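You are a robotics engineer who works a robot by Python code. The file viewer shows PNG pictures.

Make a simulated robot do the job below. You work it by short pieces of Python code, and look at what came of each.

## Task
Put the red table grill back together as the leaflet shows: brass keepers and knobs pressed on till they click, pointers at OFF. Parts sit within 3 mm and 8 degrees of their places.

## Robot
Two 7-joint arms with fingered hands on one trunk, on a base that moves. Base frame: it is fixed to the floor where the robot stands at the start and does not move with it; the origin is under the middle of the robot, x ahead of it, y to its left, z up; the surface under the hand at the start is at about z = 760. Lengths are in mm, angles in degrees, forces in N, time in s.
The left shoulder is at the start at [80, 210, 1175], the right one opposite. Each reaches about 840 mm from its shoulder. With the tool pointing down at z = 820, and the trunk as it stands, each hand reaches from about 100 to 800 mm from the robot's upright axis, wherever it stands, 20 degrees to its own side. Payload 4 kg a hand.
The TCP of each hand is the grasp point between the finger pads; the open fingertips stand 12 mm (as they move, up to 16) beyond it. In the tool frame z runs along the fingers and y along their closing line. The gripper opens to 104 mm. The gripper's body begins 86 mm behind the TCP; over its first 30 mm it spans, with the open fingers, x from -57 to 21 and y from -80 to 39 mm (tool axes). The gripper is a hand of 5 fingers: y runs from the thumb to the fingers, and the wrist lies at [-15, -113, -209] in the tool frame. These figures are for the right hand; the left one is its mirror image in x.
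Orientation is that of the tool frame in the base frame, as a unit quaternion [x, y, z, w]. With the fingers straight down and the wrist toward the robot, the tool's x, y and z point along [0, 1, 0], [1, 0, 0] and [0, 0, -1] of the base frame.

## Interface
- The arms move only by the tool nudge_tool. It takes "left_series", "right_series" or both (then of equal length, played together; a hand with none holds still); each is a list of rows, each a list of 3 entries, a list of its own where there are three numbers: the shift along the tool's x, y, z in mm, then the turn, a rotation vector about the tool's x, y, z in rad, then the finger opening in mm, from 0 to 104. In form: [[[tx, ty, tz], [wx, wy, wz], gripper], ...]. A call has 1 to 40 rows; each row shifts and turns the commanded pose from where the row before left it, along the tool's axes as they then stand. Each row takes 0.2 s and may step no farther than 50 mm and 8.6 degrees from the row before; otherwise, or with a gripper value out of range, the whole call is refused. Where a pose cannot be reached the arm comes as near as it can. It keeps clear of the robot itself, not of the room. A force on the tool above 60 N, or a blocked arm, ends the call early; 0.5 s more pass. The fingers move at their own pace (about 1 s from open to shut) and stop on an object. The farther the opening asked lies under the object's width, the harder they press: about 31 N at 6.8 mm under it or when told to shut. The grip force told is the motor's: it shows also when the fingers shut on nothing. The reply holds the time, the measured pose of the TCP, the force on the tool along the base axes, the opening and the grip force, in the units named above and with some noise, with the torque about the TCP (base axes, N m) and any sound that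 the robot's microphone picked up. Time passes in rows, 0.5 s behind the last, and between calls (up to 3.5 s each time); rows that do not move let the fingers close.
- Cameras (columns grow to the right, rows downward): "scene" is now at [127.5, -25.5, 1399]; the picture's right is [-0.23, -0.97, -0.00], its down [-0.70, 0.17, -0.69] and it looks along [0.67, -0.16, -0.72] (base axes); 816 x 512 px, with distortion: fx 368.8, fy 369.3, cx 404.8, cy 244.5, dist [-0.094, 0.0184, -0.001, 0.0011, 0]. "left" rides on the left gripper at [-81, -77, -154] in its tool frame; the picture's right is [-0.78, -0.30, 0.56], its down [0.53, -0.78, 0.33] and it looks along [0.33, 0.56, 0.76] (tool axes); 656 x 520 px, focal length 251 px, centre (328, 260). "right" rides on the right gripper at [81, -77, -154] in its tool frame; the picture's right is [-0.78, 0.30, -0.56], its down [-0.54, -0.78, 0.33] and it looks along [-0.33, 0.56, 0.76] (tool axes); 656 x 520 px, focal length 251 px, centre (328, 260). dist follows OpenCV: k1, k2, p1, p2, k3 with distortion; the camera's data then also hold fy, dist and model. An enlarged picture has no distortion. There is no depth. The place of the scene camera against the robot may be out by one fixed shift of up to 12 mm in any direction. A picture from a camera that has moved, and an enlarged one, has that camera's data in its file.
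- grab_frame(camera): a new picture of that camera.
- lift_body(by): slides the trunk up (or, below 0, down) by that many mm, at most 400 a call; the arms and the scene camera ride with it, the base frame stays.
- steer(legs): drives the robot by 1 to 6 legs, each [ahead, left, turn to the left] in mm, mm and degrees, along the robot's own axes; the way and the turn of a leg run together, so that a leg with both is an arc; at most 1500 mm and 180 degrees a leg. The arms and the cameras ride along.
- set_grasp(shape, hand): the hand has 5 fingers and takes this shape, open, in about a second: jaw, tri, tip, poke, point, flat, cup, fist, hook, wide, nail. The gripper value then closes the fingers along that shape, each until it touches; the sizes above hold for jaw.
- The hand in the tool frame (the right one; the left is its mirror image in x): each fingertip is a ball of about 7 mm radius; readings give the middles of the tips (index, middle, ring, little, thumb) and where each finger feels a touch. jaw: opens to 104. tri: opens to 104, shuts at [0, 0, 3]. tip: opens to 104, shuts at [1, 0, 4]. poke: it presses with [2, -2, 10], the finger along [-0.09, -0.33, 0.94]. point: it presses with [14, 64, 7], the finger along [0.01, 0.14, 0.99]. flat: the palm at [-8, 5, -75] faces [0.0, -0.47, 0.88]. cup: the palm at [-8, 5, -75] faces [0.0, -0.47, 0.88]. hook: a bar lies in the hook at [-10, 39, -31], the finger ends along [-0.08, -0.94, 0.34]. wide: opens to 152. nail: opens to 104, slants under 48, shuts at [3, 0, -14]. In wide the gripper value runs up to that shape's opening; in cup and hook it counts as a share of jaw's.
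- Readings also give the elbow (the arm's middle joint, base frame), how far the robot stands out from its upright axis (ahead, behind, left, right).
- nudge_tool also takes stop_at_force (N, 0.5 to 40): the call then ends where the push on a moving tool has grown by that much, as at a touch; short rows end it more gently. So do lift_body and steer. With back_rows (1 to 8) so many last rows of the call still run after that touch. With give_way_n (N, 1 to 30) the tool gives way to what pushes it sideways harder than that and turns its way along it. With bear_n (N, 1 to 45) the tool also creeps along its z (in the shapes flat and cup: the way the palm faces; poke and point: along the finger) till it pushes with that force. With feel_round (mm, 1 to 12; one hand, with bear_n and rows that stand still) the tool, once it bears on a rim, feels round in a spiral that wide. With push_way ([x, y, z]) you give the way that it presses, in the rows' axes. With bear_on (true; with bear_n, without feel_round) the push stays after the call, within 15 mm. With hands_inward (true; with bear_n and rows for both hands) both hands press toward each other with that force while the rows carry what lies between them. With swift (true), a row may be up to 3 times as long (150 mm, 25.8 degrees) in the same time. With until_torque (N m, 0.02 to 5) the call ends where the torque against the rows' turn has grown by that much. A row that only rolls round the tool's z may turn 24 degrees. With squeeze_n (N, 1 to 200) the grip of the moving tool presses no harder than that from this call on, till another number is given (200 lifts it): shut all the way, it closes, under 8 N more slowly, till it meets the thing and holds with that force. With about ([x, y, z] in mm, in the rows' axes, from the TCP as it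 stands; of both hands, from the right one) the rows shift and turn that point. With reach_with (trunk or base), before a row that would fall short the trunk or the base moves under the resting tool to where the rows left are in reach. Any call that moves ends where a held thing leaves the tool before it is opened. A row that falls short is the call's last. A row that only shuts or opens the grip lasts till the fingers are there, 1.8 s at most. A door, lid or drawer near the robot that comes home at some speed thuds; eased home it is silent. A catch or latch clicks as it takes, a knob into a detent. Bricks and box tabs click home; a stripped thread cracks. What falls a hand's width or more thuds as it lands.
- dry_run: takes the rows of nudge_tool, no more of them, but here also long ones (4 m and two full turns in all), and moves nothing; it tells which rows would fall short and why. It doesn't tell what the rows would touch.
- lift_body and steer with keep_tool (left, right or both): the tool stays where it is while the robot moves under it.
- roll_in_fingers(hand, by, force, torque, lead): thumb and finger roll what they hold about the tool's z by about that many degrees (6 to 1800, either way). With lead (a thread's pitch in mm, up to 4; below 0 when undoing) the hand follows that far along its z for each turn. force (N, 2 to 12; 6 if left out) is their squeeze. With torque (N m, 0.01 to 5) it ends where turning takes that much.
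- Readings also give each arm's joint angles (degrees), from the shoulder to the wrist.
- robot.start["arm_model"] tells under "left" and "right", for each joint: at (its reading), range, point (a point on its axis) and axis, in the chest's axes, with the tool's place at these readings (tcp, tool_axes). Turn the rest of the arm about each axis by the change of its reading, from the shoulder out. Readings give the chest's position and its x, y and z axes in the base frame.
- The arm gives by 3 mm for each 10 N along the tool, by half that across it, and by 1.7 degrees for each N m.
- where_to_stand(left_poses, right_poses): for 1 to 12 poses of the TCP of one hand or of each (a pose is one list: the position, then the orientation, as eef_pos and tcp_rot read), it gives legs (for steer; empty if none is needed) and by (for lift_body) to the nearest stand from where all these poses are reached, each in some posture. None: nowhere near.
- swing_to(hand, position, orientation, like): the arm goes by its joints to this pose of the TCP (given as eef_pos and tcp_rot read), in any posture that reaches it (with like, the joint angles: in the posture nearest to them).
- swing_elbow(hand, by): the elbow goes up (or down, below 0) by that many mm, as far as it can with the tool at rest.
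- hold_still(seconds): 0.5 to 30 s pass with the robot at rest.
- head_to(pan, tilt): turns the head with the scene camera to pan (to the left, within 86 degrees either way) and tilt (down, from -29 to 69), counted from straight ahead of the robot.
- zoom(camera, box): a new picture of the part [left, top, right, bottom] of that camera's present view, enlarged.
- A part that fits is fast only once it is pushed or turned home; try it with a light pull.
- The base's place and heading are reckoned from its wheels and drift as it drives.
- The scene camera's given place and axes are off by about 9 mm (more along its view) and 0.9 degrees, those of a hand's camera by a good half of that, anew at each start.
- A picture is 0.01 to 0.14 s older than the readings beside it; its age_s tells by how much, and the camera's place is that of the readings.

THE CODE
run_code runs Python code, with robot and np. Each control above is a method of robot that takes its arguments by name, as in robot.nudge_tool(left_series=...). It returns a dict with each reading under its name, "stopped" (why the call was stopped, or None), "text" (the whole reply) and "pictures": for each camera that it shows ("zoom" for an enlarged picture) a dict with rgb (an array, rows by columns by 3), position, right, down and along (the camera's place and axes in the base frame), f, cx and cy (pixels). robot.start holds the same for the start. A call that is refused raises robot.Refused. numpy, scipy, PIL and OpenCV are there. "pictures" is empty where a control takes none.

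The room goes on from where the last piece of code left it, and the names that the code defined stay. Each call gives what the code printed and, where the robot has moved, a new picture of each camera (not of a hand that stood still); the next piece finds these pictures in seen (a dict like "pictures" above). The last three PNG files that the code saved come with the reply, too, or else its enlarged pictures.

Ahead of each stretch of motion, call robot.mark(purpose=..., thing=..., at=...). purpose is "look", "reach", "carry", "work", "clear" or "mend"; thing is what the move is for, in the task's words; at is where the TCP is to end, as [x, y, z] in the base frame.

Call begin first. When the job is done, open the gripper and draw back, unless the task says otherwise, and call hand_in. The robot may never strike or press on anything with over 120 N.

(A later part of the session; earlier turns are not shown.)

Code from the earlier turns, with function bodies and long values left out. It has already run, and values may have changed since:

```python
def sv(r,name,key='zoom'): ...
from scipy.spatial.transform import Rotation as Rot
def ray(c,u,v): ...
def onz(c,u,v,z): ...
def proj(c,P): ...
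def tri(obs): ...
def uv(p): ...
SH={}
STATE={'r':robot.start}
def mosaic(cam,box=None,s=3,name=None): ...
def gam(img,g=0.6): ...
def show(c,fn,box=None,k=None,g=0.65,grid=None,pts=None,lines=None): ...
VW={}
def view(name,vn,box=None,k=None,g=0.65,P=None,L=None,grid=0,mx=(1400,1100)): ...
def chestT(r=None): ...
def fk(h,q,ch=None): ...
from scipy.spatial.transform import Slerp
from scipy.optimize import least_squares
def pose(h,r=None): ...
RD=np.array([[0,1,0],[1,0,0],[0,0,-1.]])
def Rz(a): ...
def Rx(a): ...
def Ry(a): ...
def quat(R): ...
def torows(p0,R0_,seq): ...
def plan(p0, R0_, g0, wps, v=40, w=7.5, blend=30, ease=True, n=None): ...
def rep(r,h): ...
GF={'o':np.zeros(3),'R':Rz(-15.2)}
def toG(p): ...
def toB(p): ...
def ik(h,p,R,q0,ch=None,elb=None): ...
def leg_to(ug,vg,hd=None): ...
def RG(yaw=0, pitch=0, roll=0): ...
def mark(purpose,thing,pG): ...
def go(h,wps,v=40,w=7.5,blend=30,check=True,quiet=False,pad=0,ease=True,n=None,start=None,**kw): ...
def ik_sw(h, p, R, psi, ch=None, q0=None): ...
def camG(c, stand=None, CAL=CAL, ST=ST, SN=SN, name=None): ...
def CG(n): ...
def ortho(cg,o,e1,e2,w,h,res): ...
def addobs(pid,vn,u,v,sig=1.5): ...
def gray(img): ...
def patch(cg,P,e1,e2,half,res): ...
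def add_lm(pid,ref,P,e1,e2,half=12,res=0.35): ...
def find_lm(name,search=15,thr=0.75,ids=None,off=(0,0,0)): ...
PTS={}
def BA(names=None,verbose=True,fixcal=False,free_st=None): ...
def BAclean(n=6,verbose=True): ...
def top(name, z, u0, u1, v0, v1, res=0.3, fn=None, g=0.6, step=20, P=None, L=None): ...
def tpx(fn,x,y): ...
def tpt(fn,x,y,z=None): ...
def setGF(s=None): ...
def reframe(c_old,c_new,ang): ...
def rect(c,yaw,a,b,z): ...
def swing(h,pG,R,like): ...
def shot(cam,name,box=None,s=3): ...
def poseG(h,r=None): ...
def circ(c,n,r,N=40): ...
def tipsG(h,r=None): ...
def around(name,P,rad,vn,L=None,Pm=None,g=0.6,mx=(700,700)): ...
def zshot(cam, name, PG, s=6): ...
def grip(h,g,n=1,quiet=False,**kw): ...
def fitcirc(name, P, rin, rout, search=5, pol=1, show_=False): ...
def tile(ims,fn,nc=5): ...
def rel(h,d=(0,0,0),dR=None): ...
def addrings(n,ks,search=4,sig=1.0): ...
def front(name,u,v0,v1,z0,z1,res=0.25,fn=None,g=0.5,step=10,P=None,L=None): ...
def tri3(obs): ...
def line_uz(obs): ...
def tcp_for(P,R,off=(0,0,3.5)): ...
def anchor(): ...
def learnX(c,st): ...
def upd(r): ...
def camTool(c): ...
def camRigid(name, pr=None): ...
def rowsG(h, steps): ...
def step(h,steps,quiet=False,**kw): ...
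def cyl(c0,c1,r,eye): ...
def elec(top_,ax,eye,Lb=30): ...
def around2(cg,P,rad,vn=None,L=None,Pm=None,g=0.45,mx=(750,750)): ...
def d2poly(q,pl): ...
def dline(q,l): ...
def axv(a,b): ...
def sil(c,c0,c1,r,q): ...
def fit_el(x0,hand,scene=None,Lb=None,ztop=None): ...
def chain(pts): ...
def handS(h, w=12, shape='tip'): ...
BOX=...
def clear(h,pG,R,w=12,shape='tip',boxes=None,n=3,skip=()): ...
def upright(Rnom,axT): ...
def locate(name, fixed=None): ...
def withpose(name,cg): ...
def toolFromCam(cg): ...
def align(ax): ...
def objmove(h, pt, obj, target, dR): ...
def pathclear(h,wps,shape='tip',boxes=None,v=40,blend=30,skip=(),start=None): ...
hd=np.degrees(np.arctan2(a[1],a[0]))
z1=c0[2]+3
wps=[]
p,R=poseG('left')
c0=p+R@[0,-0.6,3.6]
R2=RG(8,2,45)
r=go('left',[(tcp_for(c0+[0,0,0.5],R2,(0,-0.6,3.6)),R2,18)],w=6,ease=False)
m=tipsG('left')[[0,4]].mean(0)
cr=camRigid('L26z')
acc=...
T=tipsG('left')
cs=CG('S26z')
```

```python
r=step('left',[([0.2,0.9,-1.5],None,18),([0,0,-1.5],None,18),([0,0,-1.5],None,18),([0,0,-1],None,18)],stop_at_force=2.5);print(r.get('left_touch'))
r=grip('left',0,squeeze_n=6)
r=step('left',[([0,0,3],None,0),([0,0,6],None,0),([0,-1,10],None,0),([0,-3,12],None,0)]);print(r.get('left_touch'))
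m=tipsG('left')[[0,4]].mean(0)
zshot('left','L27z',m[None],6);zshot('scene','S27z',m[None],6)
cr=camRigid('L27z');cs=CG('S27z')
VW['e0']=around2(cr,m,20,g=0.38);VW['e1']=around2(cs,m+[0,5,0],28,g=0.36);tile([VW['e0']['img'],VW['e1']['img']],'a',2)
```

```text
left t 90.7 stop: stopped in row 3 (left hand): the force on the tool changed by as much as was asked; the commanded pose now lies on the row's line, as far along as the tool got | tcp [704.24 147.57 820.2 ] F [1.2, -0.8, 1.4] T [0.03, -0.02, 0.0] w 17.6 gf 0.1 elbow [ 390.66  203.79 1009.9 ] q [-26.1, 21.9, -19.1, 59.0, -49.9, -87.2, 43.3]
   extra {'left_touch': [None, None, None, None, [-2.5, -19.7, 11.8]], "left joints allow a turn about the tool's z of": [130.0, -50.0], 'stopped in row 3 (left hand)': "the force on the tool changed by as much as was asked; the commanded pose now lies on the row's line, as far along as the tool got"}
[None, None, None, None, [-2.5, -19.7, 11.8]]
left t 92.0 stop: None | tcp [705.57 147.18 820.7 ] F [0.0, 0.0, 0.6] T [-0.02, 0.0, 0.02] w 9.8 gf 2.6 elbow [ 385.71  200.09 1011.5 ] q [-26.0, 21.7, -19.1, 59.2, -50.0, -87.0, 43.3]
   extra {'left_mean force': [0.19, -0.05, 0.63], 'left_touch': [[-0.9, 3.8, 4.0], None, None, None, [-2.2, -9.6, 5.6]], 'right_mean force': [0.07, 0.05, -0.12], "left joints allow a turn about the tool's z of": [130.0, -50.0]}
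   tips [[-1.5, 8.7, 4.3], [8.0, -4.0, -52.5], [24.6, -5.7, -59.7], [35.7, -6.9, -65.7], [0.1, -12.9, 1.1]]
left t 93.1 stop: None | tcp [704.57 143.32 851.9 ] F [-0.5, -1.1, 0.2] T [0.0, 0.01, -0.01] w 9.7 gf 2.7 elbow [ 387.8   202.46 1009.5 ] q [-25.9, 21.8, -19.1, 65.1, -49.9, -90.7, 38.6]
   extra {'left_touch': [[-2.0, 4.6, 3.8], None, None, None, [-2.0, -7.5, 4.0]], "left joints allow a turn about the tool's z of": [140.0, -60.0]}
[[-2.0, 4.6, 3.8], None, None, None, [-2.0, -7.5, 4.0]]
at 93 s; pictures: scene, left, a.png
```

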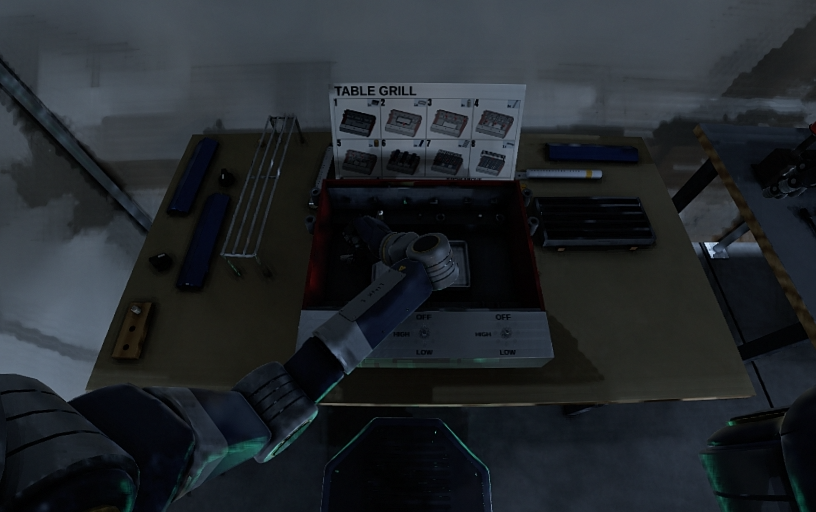

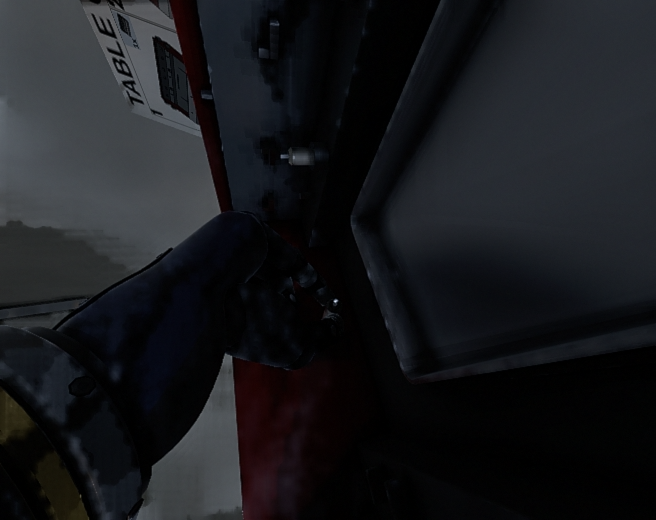

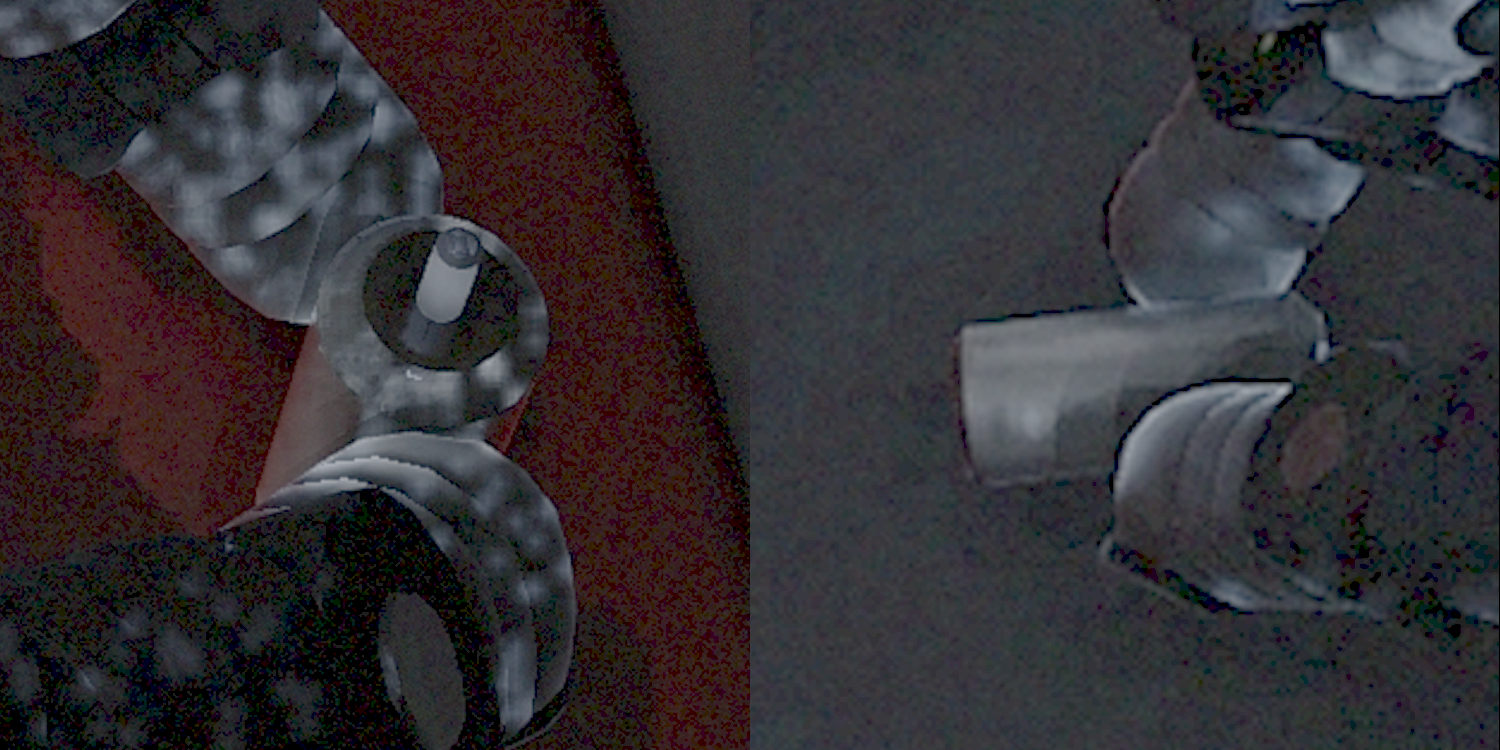

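```python
def fit_el(x0,hand,scene=None,Lb=27.8,B=np.eye(3),sz=5):
    def f(x):
        t=x[:3];ax=B@axv(*x[3:5]);e=[]
        for c,o,sh,w in ((hand[0],hand[1],np.zeros(3),1/2.),)+(((scene[0],scene[1],x[5:8],1/3.),) if scene else ()):
            tt=t+sh
            if 'pin' in o: e+=list((proj(c,tt+5.2*ax)[0]-o['pin'])*w)
            if 'top' in o: e+=list((proj(c,tt)[0]-o['top'])*w)
            for q in o.get('sil',[]): e.append(sil(c,tt,tt-25*ax,6,q)*w)
            for q in o.get('bot',[]): e.append(d2poly(np.array(q,float),proj(c,circ(tt-(Lb-0.6)*ax,ax,5.7)))*w)
        e+=list(x[5:8]/0.8);e.append(((t-x0)@B[:,2])/sz);return e
    s=least_squares(f,[*x0,0,0,0,0,0]);print('fit',s.x.round(2),'res',np.abs(s.fun).max().round(2));return s.x[:3],B@axv(*s.x[3:5])
B=Rz(8)@Rx(90)
t,ax=fit_el(m+8.5*B[:,2],(VW['e0'],dict(pin=(458,247),top=(441,299),sil=[(308,335),(258,495),(525,400),(506,448)])),(VW['e1'],dict(sil=[(240,323),(360,308),(250,487),(340,478)],bot=[(208,370),(212,440)])),B=B,sz=1.5)
p,R=poseG('left');axT=ax@R;topT=(t-p)@R;botT=topT-27.8*axT;print(ax,axT,topT,(t-m)@ax)
Rr=upright(RG(68,0,-45),axT);print(Rot.from_matrix(GF['R'].T@Rr@RD.T).as_euler('ZYX',degrees=True))
print(clear('left',tcp_for([800,-43.6,844],Rr,botT),Rr,18))
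Rm=Slerp([0,1],Rot.from_matrix([pose('left')[1],Rr]))
wps=[([712,115,885],Rm(0.15).as_matrix(),0),([745,10,905],Rm(0.8).as_matrix(),0),(tcp_for([781,-42,868],Rr,botT),Rr,0)]
print(pathclear('left',wps,v=25,blend=20))
```

```text
fit [702.57 136.07 846.6    0.57   0.67   0.92  -0.15   0.57] res 1.15
[ 0.15 -0.99  0.01] [-0.7   0.01 -0.71] [-8.56 -3.19 -1.19] 8.887135513219535
[ 68.    -0.64 -44.54]
[(0.8, 'ring0', [0.0, -16.0, 3.0]), (10.7, 'ledge', [0.0, -16.0, 3.0]), (10.8, 'brk0_-1', [-1.0, 20.0, -4.0])]
((26.6, 'brk0_-1', [-0.0, 11.0, 4.0]), [777.0, -37.0, 889.0])
at 93 s; pictures: none, as the robot has not moved
```

```python
mark('carry','electrode',[797,-42,866])
r=go('left',wps,v=25,w=8.2,blend=20)
print(r.get('left_touch'))
def ring_stop(n,ring,extra):
    m=tipsG('left')[[0,4]].mean(0)
    zshot('left',n+'z',np.array([m,PTS[ring]]),6);shot('left',n,[380,60,656,400],3)
    print(find_lm(n,search=6))
    if extra: addrings(n,extra)
    q,P,s,im=fitcirc(n+'z',PTS[ring],7,9.8,search=4);addobs(ring,n,*proj(SH[n],[onz(SH[n+'z'],*q,854)])[0],sig=0.8)
    cg=locate(n);cz=withpose(n+'z',cg);pt,Rt=toolFromCam(cg)
    around2(cz,m+[7,0,0],19,'e0',g=0.4,mx=(1100,1100),L=[circ(PTS[ring],[0,0,1],9.8)]+elec(pt+Rt@topT,Rt@axT,cz['position'],27.8));return pt,Rt
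pt,Rt=ring_stop('L28','ringM',['pegR'])
```

```text
left t 96.5 stop: None | tcp [776.08 -37.68 888.8 ] F [-0.4, -1.0, 0.6] T [0.01, -0.01, 0.01] w 9.7 gf 3.1 elbow [ 399.07  154.56 1023.4 ] q [-41.5, 29.5, -11.3, 57.7, -50.1, -77.0, 143.2]
   extra {'left_touch': [[-1.0, 3.9, 3.4], None, None, None, [-1.9, -7.0, 4.0]], "left joints allow a turn about the tool's z of": [360.0, -200.0]}
[[-1.0, 3.9, 3.4], None, None, None, [-1.9, -7.0, 4.0]]
26
L28 pegR [-2.   0.7  0. ] 25; 
locate L28 28 pts, shift [ 1.46 -0.33  0.42 -0.05 -0.02  0.01] med res 0.18 max 1.5
at 96 s; pictures: scene, left, e0.png
```

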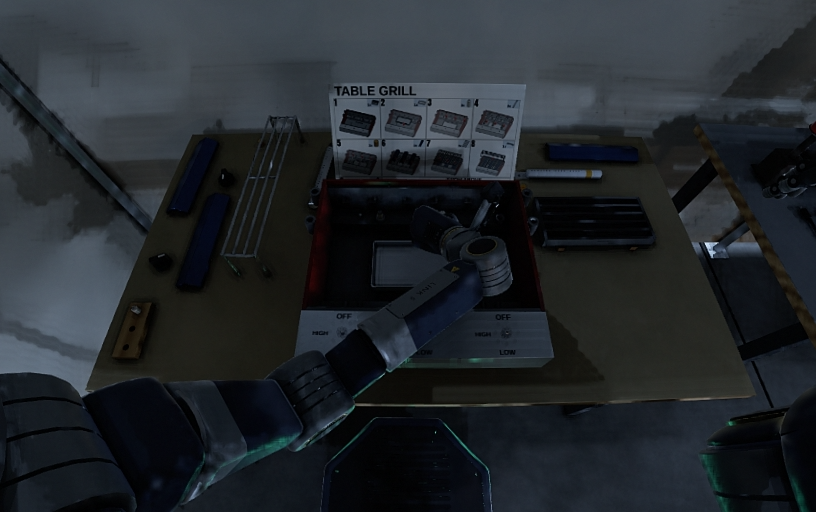

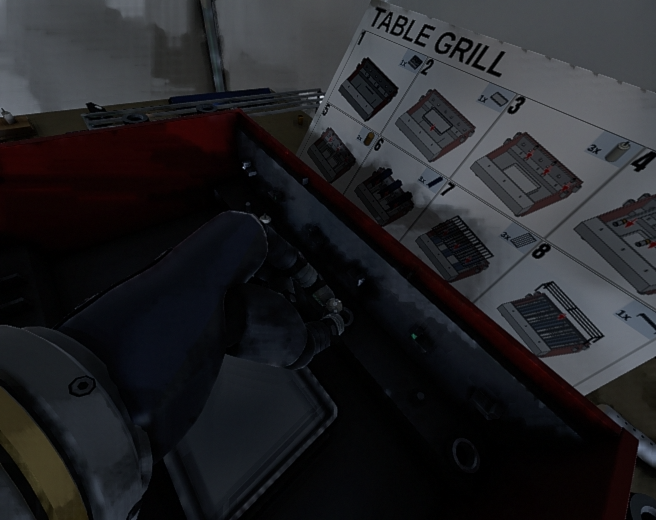

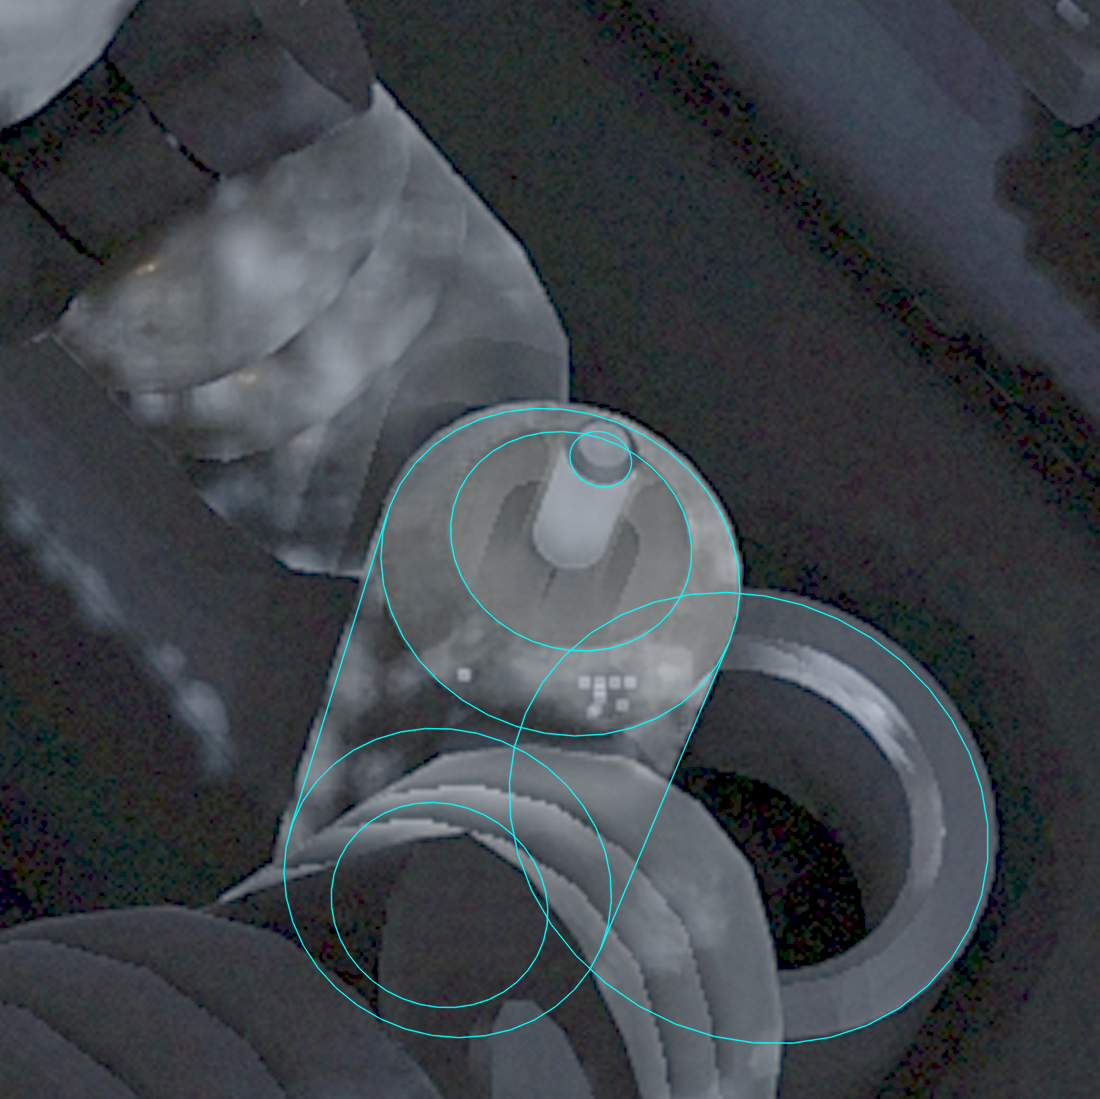

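```python
bot=pt+Rt@botT;ax=Rt@axT;print(bot,ax)
pA,RA=objmove('left',pt,bot,[800.1,-43.6,858.5],align(ax))
r=go('left',[(pA,RA,0),(pA-[0,0,16.5],RA,0)],v=3.5,w=2,blend=2,ease=False,stop_at_force=3)
print('bottom z now',poseG('left')[0][2]-pA[2]+858.5,r.get('left_touch'))
zshot('left','L29z',np.array([PTS['ringM']+[0,0,15]]),6);view('L29z','e1',g=0.42,k=1.4);
```

```text
[781.03 -43.06 868.15] [-0. -0.  1.]
left t 99.2 stop: None | tcp [796.04 -37.98 861.9 ] F [0.1, -0.8, 0.0] T [-0.04, 0.03, -0.01] w 9.3 gf 2.8 elbow [ 415.11  147.21 1031.6 ] q [-40.6, 32.7, -11.2, 48.1, -50.8, -72.0, 147.8]
   extra {'left_touch': [[-1.4, 4.8, 5.2], None, None, None, [-1.0, -7.5, 4.0]], "left joints allow a turn about the tool's z of": [190.0, -200.0]}
bottom z now 841.2550598561184 [[-1.4, 4.8, 5.2], None, None, None, [-1.0, -7.5, 4.0]]
at 99 s; pictures: scene, left, e1.png
```

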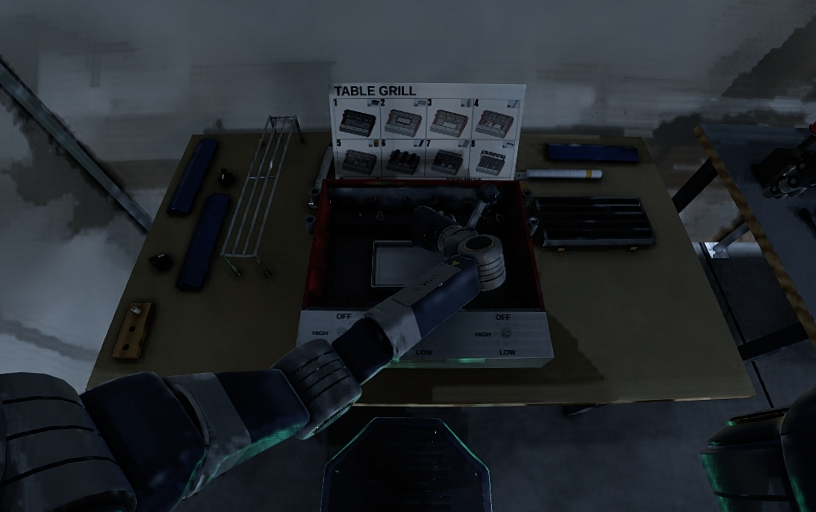

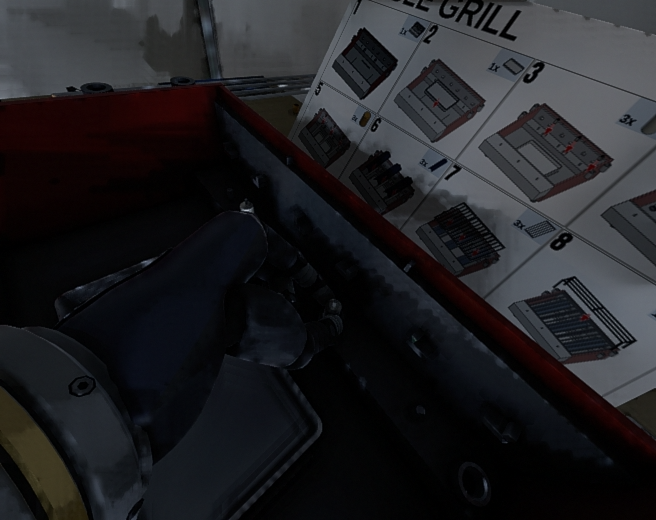

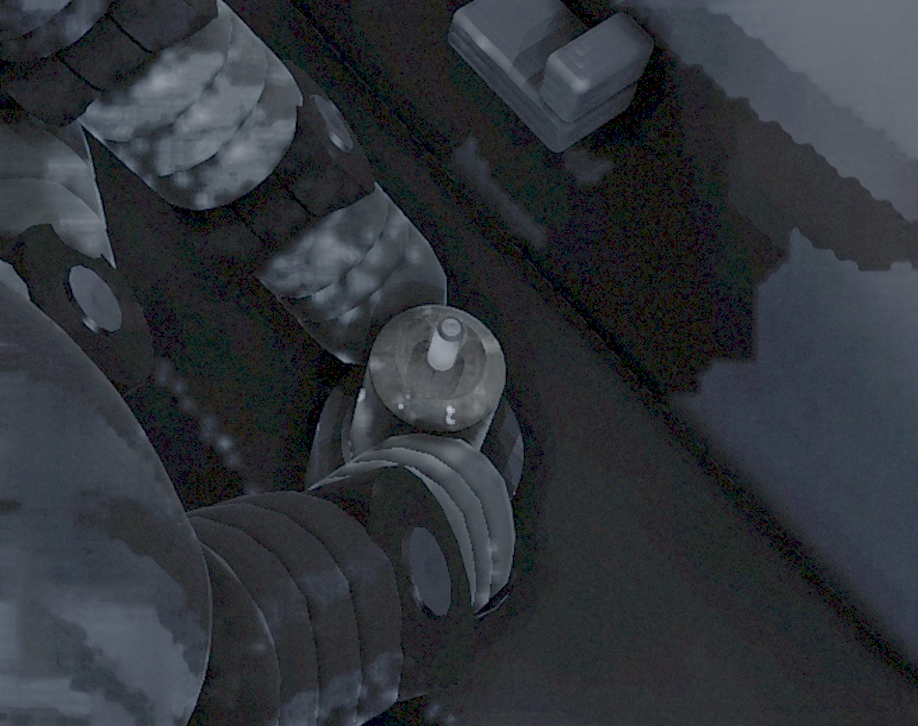

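```python
mark('clear','electrode',[745,0,985])
r=grip('left',19,quiet=True)
p,R=pose('left');pg=toG(p)
Re=RG(55,1.5,-42);pin=PTS['el2t']-[0,0,8.3];print(pin)
wps=[(pg+[-8,1,25],R,22),([745,0,990],R,24),([640,300,1008],RG(60,1,-43),24),([600,585,905],Re,24),(tcp_for(pin+[0,0,18],Re,(0,-1,3.5)),Re,24)]
print(pathclear('left',wps,v=42,blend=25),clear('left',tcp_for(pin,Re),Re,20,boxes={'blk':([501,586,760],[622,636,778.7]),'table':BOX['table']}))
mark('reach','electrode',pin)
r=go('left',wps,v=42,blend=25)
zshot('left','L30z',np.array([pin]),6);cr=camRigid('L30z')
top(cr,PTS['el2t'][2],pin[0]-20,pin[0]+20,pin[1]-25,pin[1]+25,0.06,'t1',g=0.4,step=5,P=[PTS['el2t']],L=[circ(PTS['el2t'],[0,0,1],4)])
zshot('scene','S30z',np.array([PTS['ringL'],PTS['ringM']]),6);cs=CG('S30z')
view(cs,'e1',g=0.4,k=1.6,L=elec([800,86.2,870],[0,0,1],cs['position'],18)[2:6]+elec([800,-43.6,870],[0,0,1],cs['position'],18)[2:6]);
```

```text
[601.68 611.57 787.8 ]
((2.3, 'ring0', [0.0, -17.0, 3.0]), [795.0, -38.0, 866.0]) [(1.0, 'blk', [0.0, -17.0, 3.0]), (19.7, 'table', [0.0, -17.0, 3.0])]
left t 106.2 stop: None | tcp [599.94 612.23 809.3 ] F [0.0, 0.1, -0.3] T [0.06, 0.0, -0.02] w 23.9 gf 0.2 elbow [ 232.99  376.18 1038.7 ] q [-69.4, -31.8, 109.1, 55.7, 89.6, -38.2, -21.8]
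   extra {"left joints allow a turn about the tool's z of": [40.0, -10.0]}
at 106 s; pictures: scene, left, t1.png, e1.png
```

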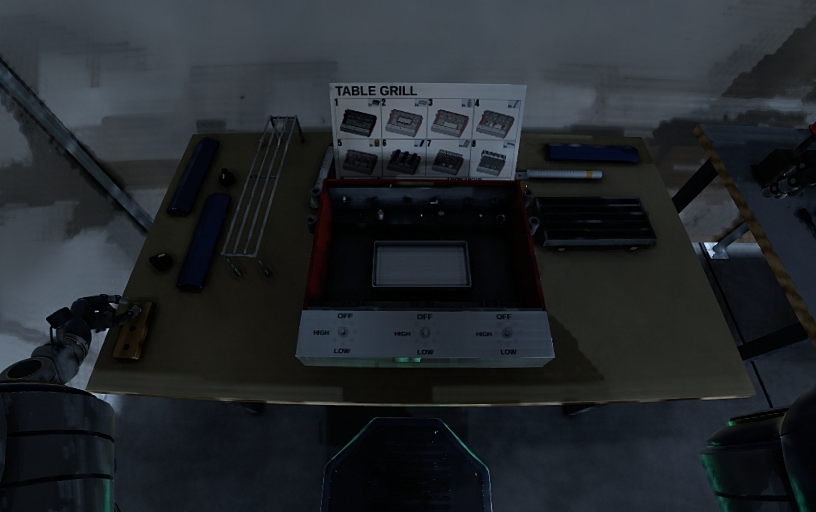

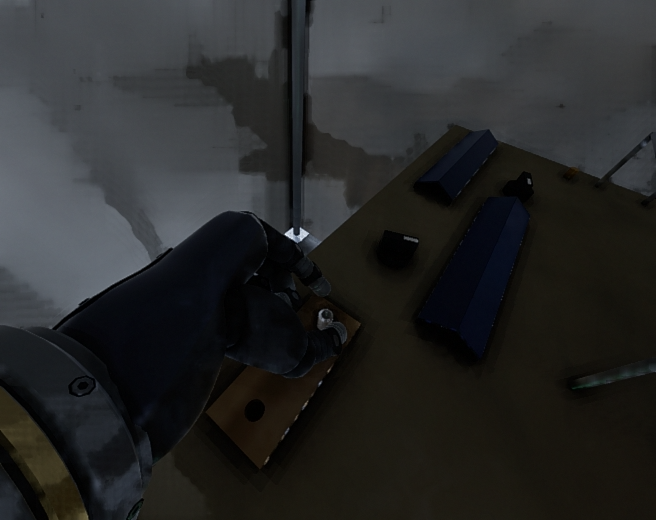

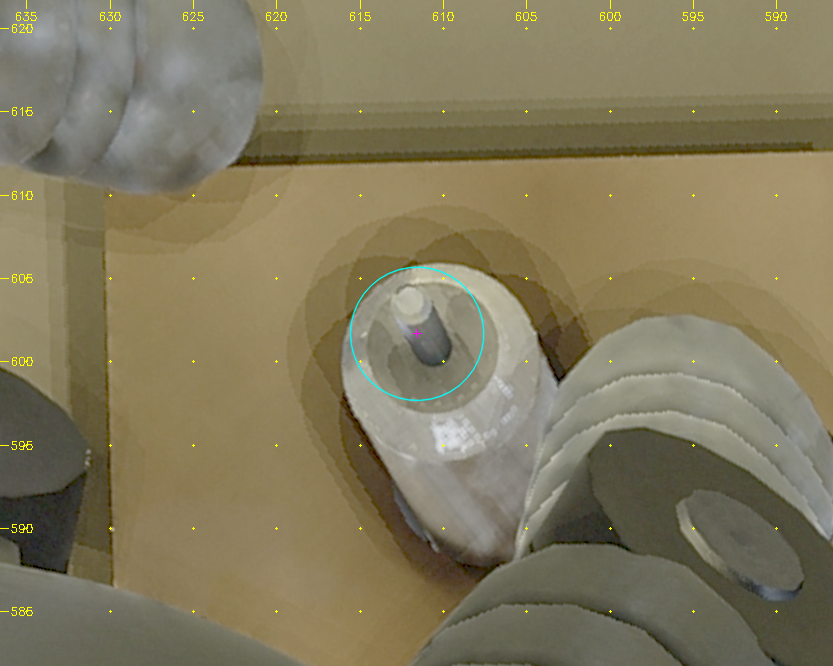

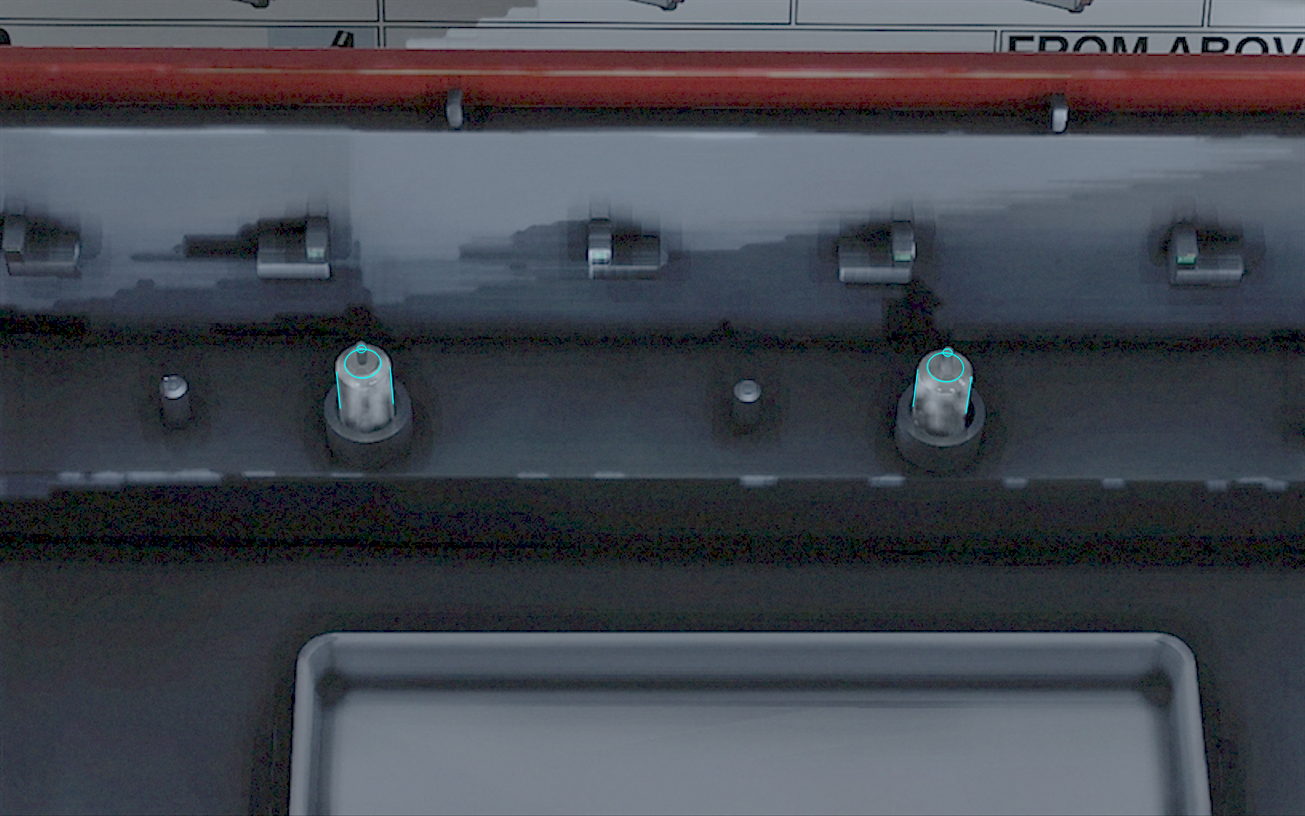

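```python
pin=np.array([600.7,610.5,787.8])
r=go('left',[(tcp_for(pin,Re,(0,-1,3.5)),Re,20)],v=5,ease=False,stop_at_force=3)
r=grip('left',0,squeeze_n=5.5)
mark('carry','electrode',[797,-170,865])
r=step('left',[([0,0,z],None,0) for z in (3,5,7,9,12)]);print(r['left_fingertips'],r.get('left_touch'))
m=tipsG('left')[[0,4]].mean(0)
zshot('left','L31z',m[None],6);zshot('scene','S31z',m[None]-[0,0,10],6)
cr=camRigid('L31z');cs=CG('S31z')
VW['e0']=around2(cr,m,20);VW['e1']=around2(cs,m-[0,0,8],28);tile([VW['e0']['img'],VW['e1']['img']],'a',2)
```

```text
left t 107.5 stop: None | tcp [600.4  612.86 789.9 ] F [-0.1, 0.5, 0.0] T [-0.01, -0.02, -0.01] w 17.8 gf 0.0 elbow [ 237.97  379.38 1035.4 ] q [-72.8, -31.6, 111.8, 50.2, 94.3, -38.1, -28.6]
   extra {"left joints allow a turn about the tool's z of": [40.0, 0.0]}
left t 108.8 stop: None | tcp [600.2  612.81 790.  ] F [-0.7, -1.1, -0.4] T [0.02, 0.03, -0.01] w 8.8 gf 5.4 elbow [ 237.97  379.38 1035.4 ] q [-72.8, -31.6, 111.8, 50.2, 94.2, -38.1, -28.6]
   extra {'left_mean force': [-0.13, 0.03, 0.16], 'left_touch': [[-1.1, 6.4, 5.1], None, None, None, [-1.5, -5.9, 4.3]], 'right_mean force': [0.19, 0.06, -0.04], "left joints allow a turn about the tool's z of": [40.0, 0.0]}
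   tips [[-0.9, 11.1, 4.0], [8.9, -3.4, -51.7], [25.8, -6.4, -60.2], [35.8, -8.2, -65.4], [0.1, -11.1, 3.1]]
left t 110.2 stop: None | tcp [599.11 613.88 826.1 ] F [0.1, 0.1, 0.4] T [-0.01, 0.0, 0.02] w 8.8 gf 5.4 elbow [ 225.13  377.12 1042.2 ] q [-67.5, -33.0, 107.3, 59.1, 87.6, -39.3, -17.9]
   extra {'left_touch': [[-1.6, 5.5, 3.5], None, None, None, [-1.3, -5.8, 3.6]], "left joints allow a turn about the tool's z of": [50.0, -120.0]}
[[-0.9, 11.1, 4.0], [8.0, -2.1, -57.5], [25.3, -5.8, -65.5], [37.2, -5.8, -71.1], [0.1, -11.1, 3.1]] [[-1.6, 5.5, 3.5], None, None, None, [-1.3, -5.8, 3.6]]
at 110 s; pictures: scene, left, a.png
```

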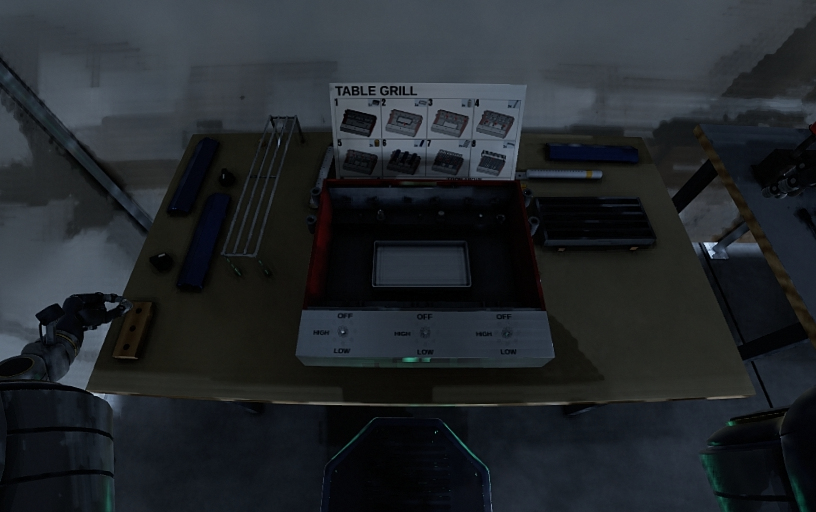

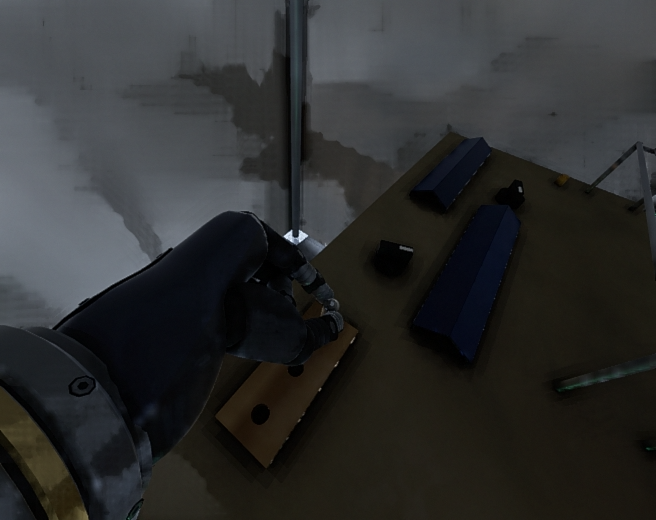

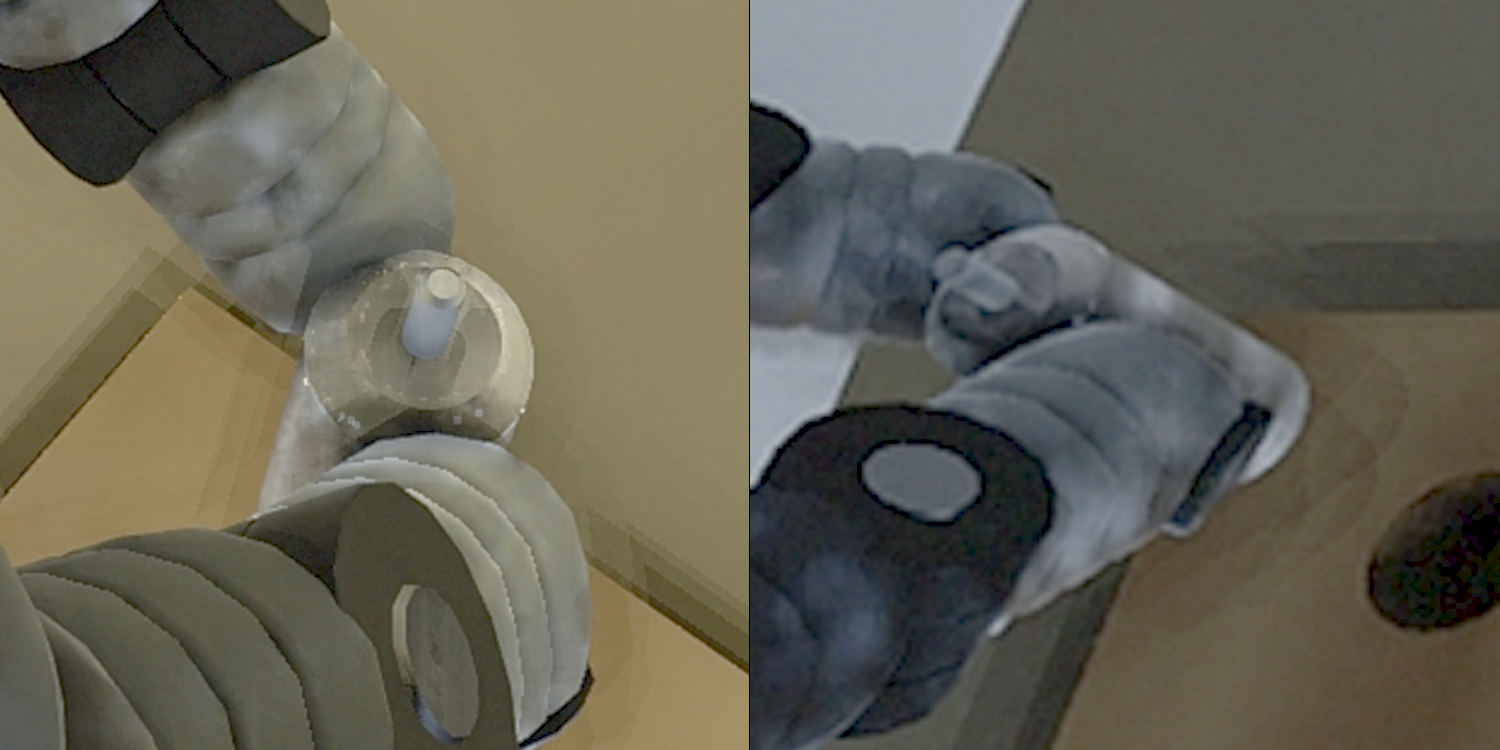

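```python
t,ax=fit_el(m+[0,0,8.8],(VW['e0'],dict(pin=(442,285),top=(427,334),sil=[(298,370),(259,500),(515,430)])),(VW['e1'],dict(pin=(201,263),top=(245,290),sil=[(380,262),(520,347)],bot=[(560,400),(535,455)])),sz=1.0)
p,R=poseG('left');axT=ax@R;topT=(t-p)@R;botT=topT-27.8*axT;print(ax,axT,topT,(t-m)@ax)
for yw in(46,50,54,58):
    Rr=upright(RG(yw,1.5,-42),axT);pg=tcp_for([800,-173.3,842.5],Rr,botT)
    a_=ik_sw('left',toB(pg),Rr,0)
    print(yw,clear('left',pg,Rr,17,skip=('ring',)),clear('left',pg+[0,0,15],Rr,10,n=2),None if a_ is None else (a_[0].round(),round(a_[1],1)))
```

```text
fit [600.72 609.71 832.39  -0.51  -2.92   0.33   0.43   0.45] res 1.28
[-0.01 -0.05  1.  ] [-0.68 -0.02 -0.73] [-7.02 -2.28 -2.25] 8.790913911329707
46 [(1.2, 'brk-130_-1', [-2.0, 23.0, -12.0]), (5.2, 'wallR', [0.0, -16.0, 3.0]), (9.0, 'back', [-0.0, 16.0, 4.0])] [(1.6, 'brk-130_-1', [-0.0, 12.0, 4.0]), (7.7, 'wallR', [0.0, -12.0, 3.0])] (array([-50.,  45.,  -0.,  29., -56., -52., 140.]), np.float64(0.1))
50 [(2.9, 'brk-130_-1', [-2.0, 23.0, -12.0]), (4.4, 'wallR', [0.0, -26.0, -19.0]), (9.9, 'ledge', [0.0, -16.0, 3.0])] [(2.4, 'brk-130_-1', [-0.0, 12.0, 4.0]), (6.2, 'wallR', [0.0, -38.0, -50.0])] (array([-51.,  48.,  -0.,  24., -58., -55., 145.]), np.float64(0.1))
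54 [(1.8, 'wallR', [0.0, -39.0, -50.0]), (4.7, 'brk-130_-1', [-2.0, 23.0, -12.0]), (9.9, 'ledge', [0.0, -16.0, 3.0])] [(2.7, 'wallR', [0.0, -38.0, -50.0]), (3.2, 'brk-130_-1', [-0.0, 12.0, 4.0])] (array([-52.,  52.,  -0.,  16., -59., -57., 151.]), np.float64(0.1))
58 [(-1.8, 'wallR', [0.0, -39.0, -50.0]), (6.4, 'brk-130_-1', [-2.0, 23.0, -12.0]), (9.9, 'ledge', [0.0, -16.0, 3.0])] [(-0.9, 'wallR', [0.0, -38.0, -50.0]), (4.0, 'brk-130_-1', [-0.0, 12.0, 4.0])] (array([-53.,  59.,  -0.,   5., -61., -59., 159.]), np.float64(0.1))
at 110 s; pictures: none, as the robot has not moved
```

```python
Rr=upright(RG(50,1.5,-42),axT)
wps=[([605,560,930],RG(54,1,-43),0),([650,280,1010],Rr,0),([735,-90,985],Rr,0),(tcp_for([783,-162,868],Rr,botT),Rr,0)]
print(pathclear('left',wps,v=42,blend=55))
r=go('left',wps,v=44,blend=55)
print(r.get('left_touch'))
pt,Rt=ring_stop('L32','ringR',None)
```

```text
((17.8, 'wallR', [0.0, -37.0, -50.0]), [782.0, -158.0, 889.0])
left t 115.3 stop: None | tcp [ 782.76 -158.01  894.1 ] F [0.5, 0.4, -1.0] T [0.02, -0.01, 0.0] w 8.8 gf 5.5 elbow [ 410.44   97.94 1057.  ] q [-51.7, 40.4, -1.0, 42.8, -52.0, -61.9, 135.8]
   extra {'left_touch': [[-0.3, 6.2, 4.4], None, None, None, [-0.8, -6.1, 4.4]], "left joints allow a turn about the tool's z of": [140.0, -80.0]}
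[[-0.3, 6.2, 4.4], None, None, None, [-0.8, -6.1, 4.4]]
8
locate L32 9 pts, shift [ 2.16 -0.84 -0.    0.08  0.11  0.08] med res 0.34 max 2.2
at 115 s; pictures: scene, left, e0.png
```

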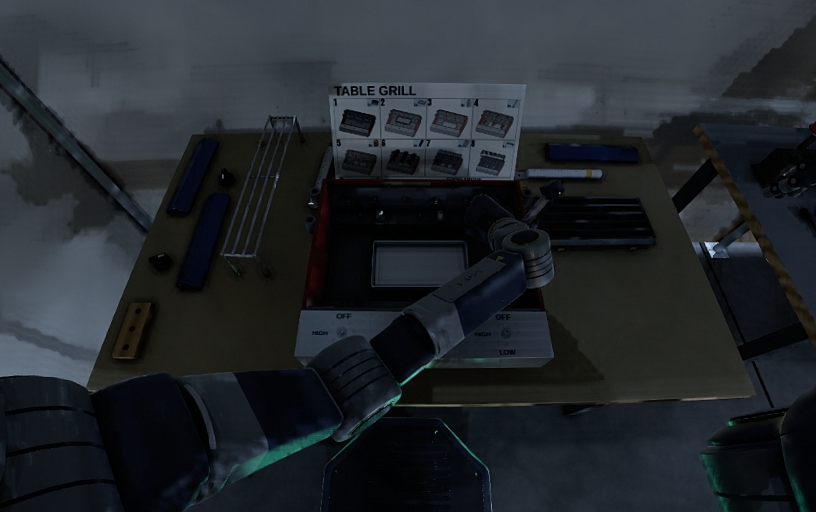

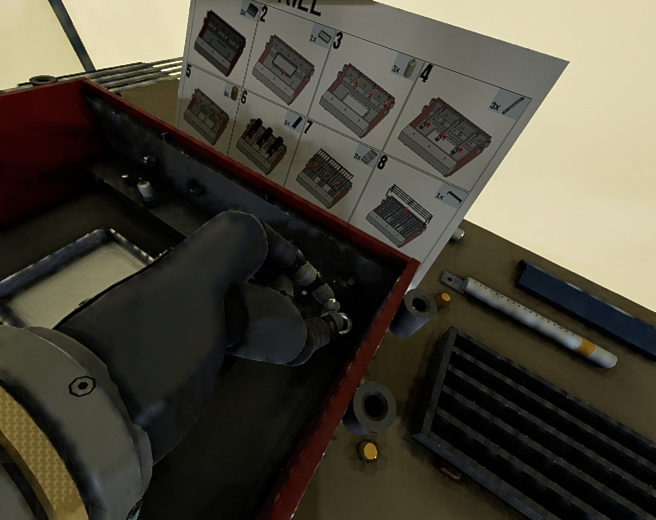

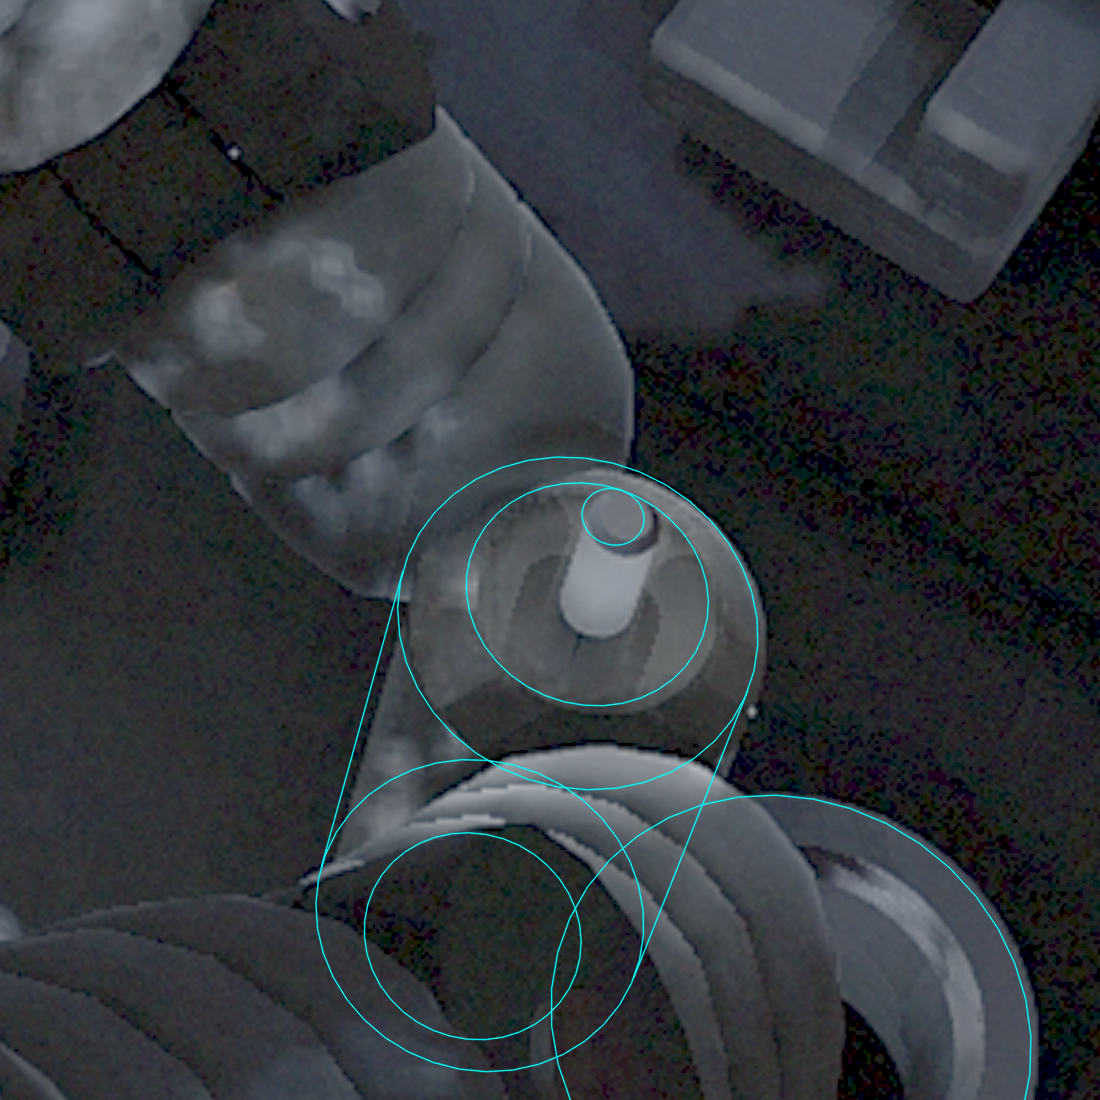

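```python
print(STATE['r']['chest position'],wps[-1][0])
r=upd(robot.hold_still(seconds=0.5));rep(r,'left');print(r['chest position'])
shot('left','L33w',[380,190,656,520],3);view('L33w','l33',g=0.55);
```

```text
[208.9, -130.8, 1295.2] [ 781.66 -158.03  889.32]
left t 115.8 stop: None | tcp [ 784.27 -158.26  892.8 ] F [-0.6, -0.6, -0.7] T [0.04, -0.03, 0.04] w 8.8 gf 5.7 elbow [ 409.77  100.24 1056.2 ] q [-51.6, 40.3, -0.9, 42.9, -51.9, -61.8, 135.7]
   extra {'left_mean force': [0.22, 0.37, -0.05], 'left_touch': [[-0.7, 5.9, 3.9], None, None, None, [-1.3, -6.3, 3.5]], 'right_mean force': [-0.05, -0.21, -0.16]}
[209.0, -130.9, 1295.2]
at 116 s; pictures: scene, l33.png
```

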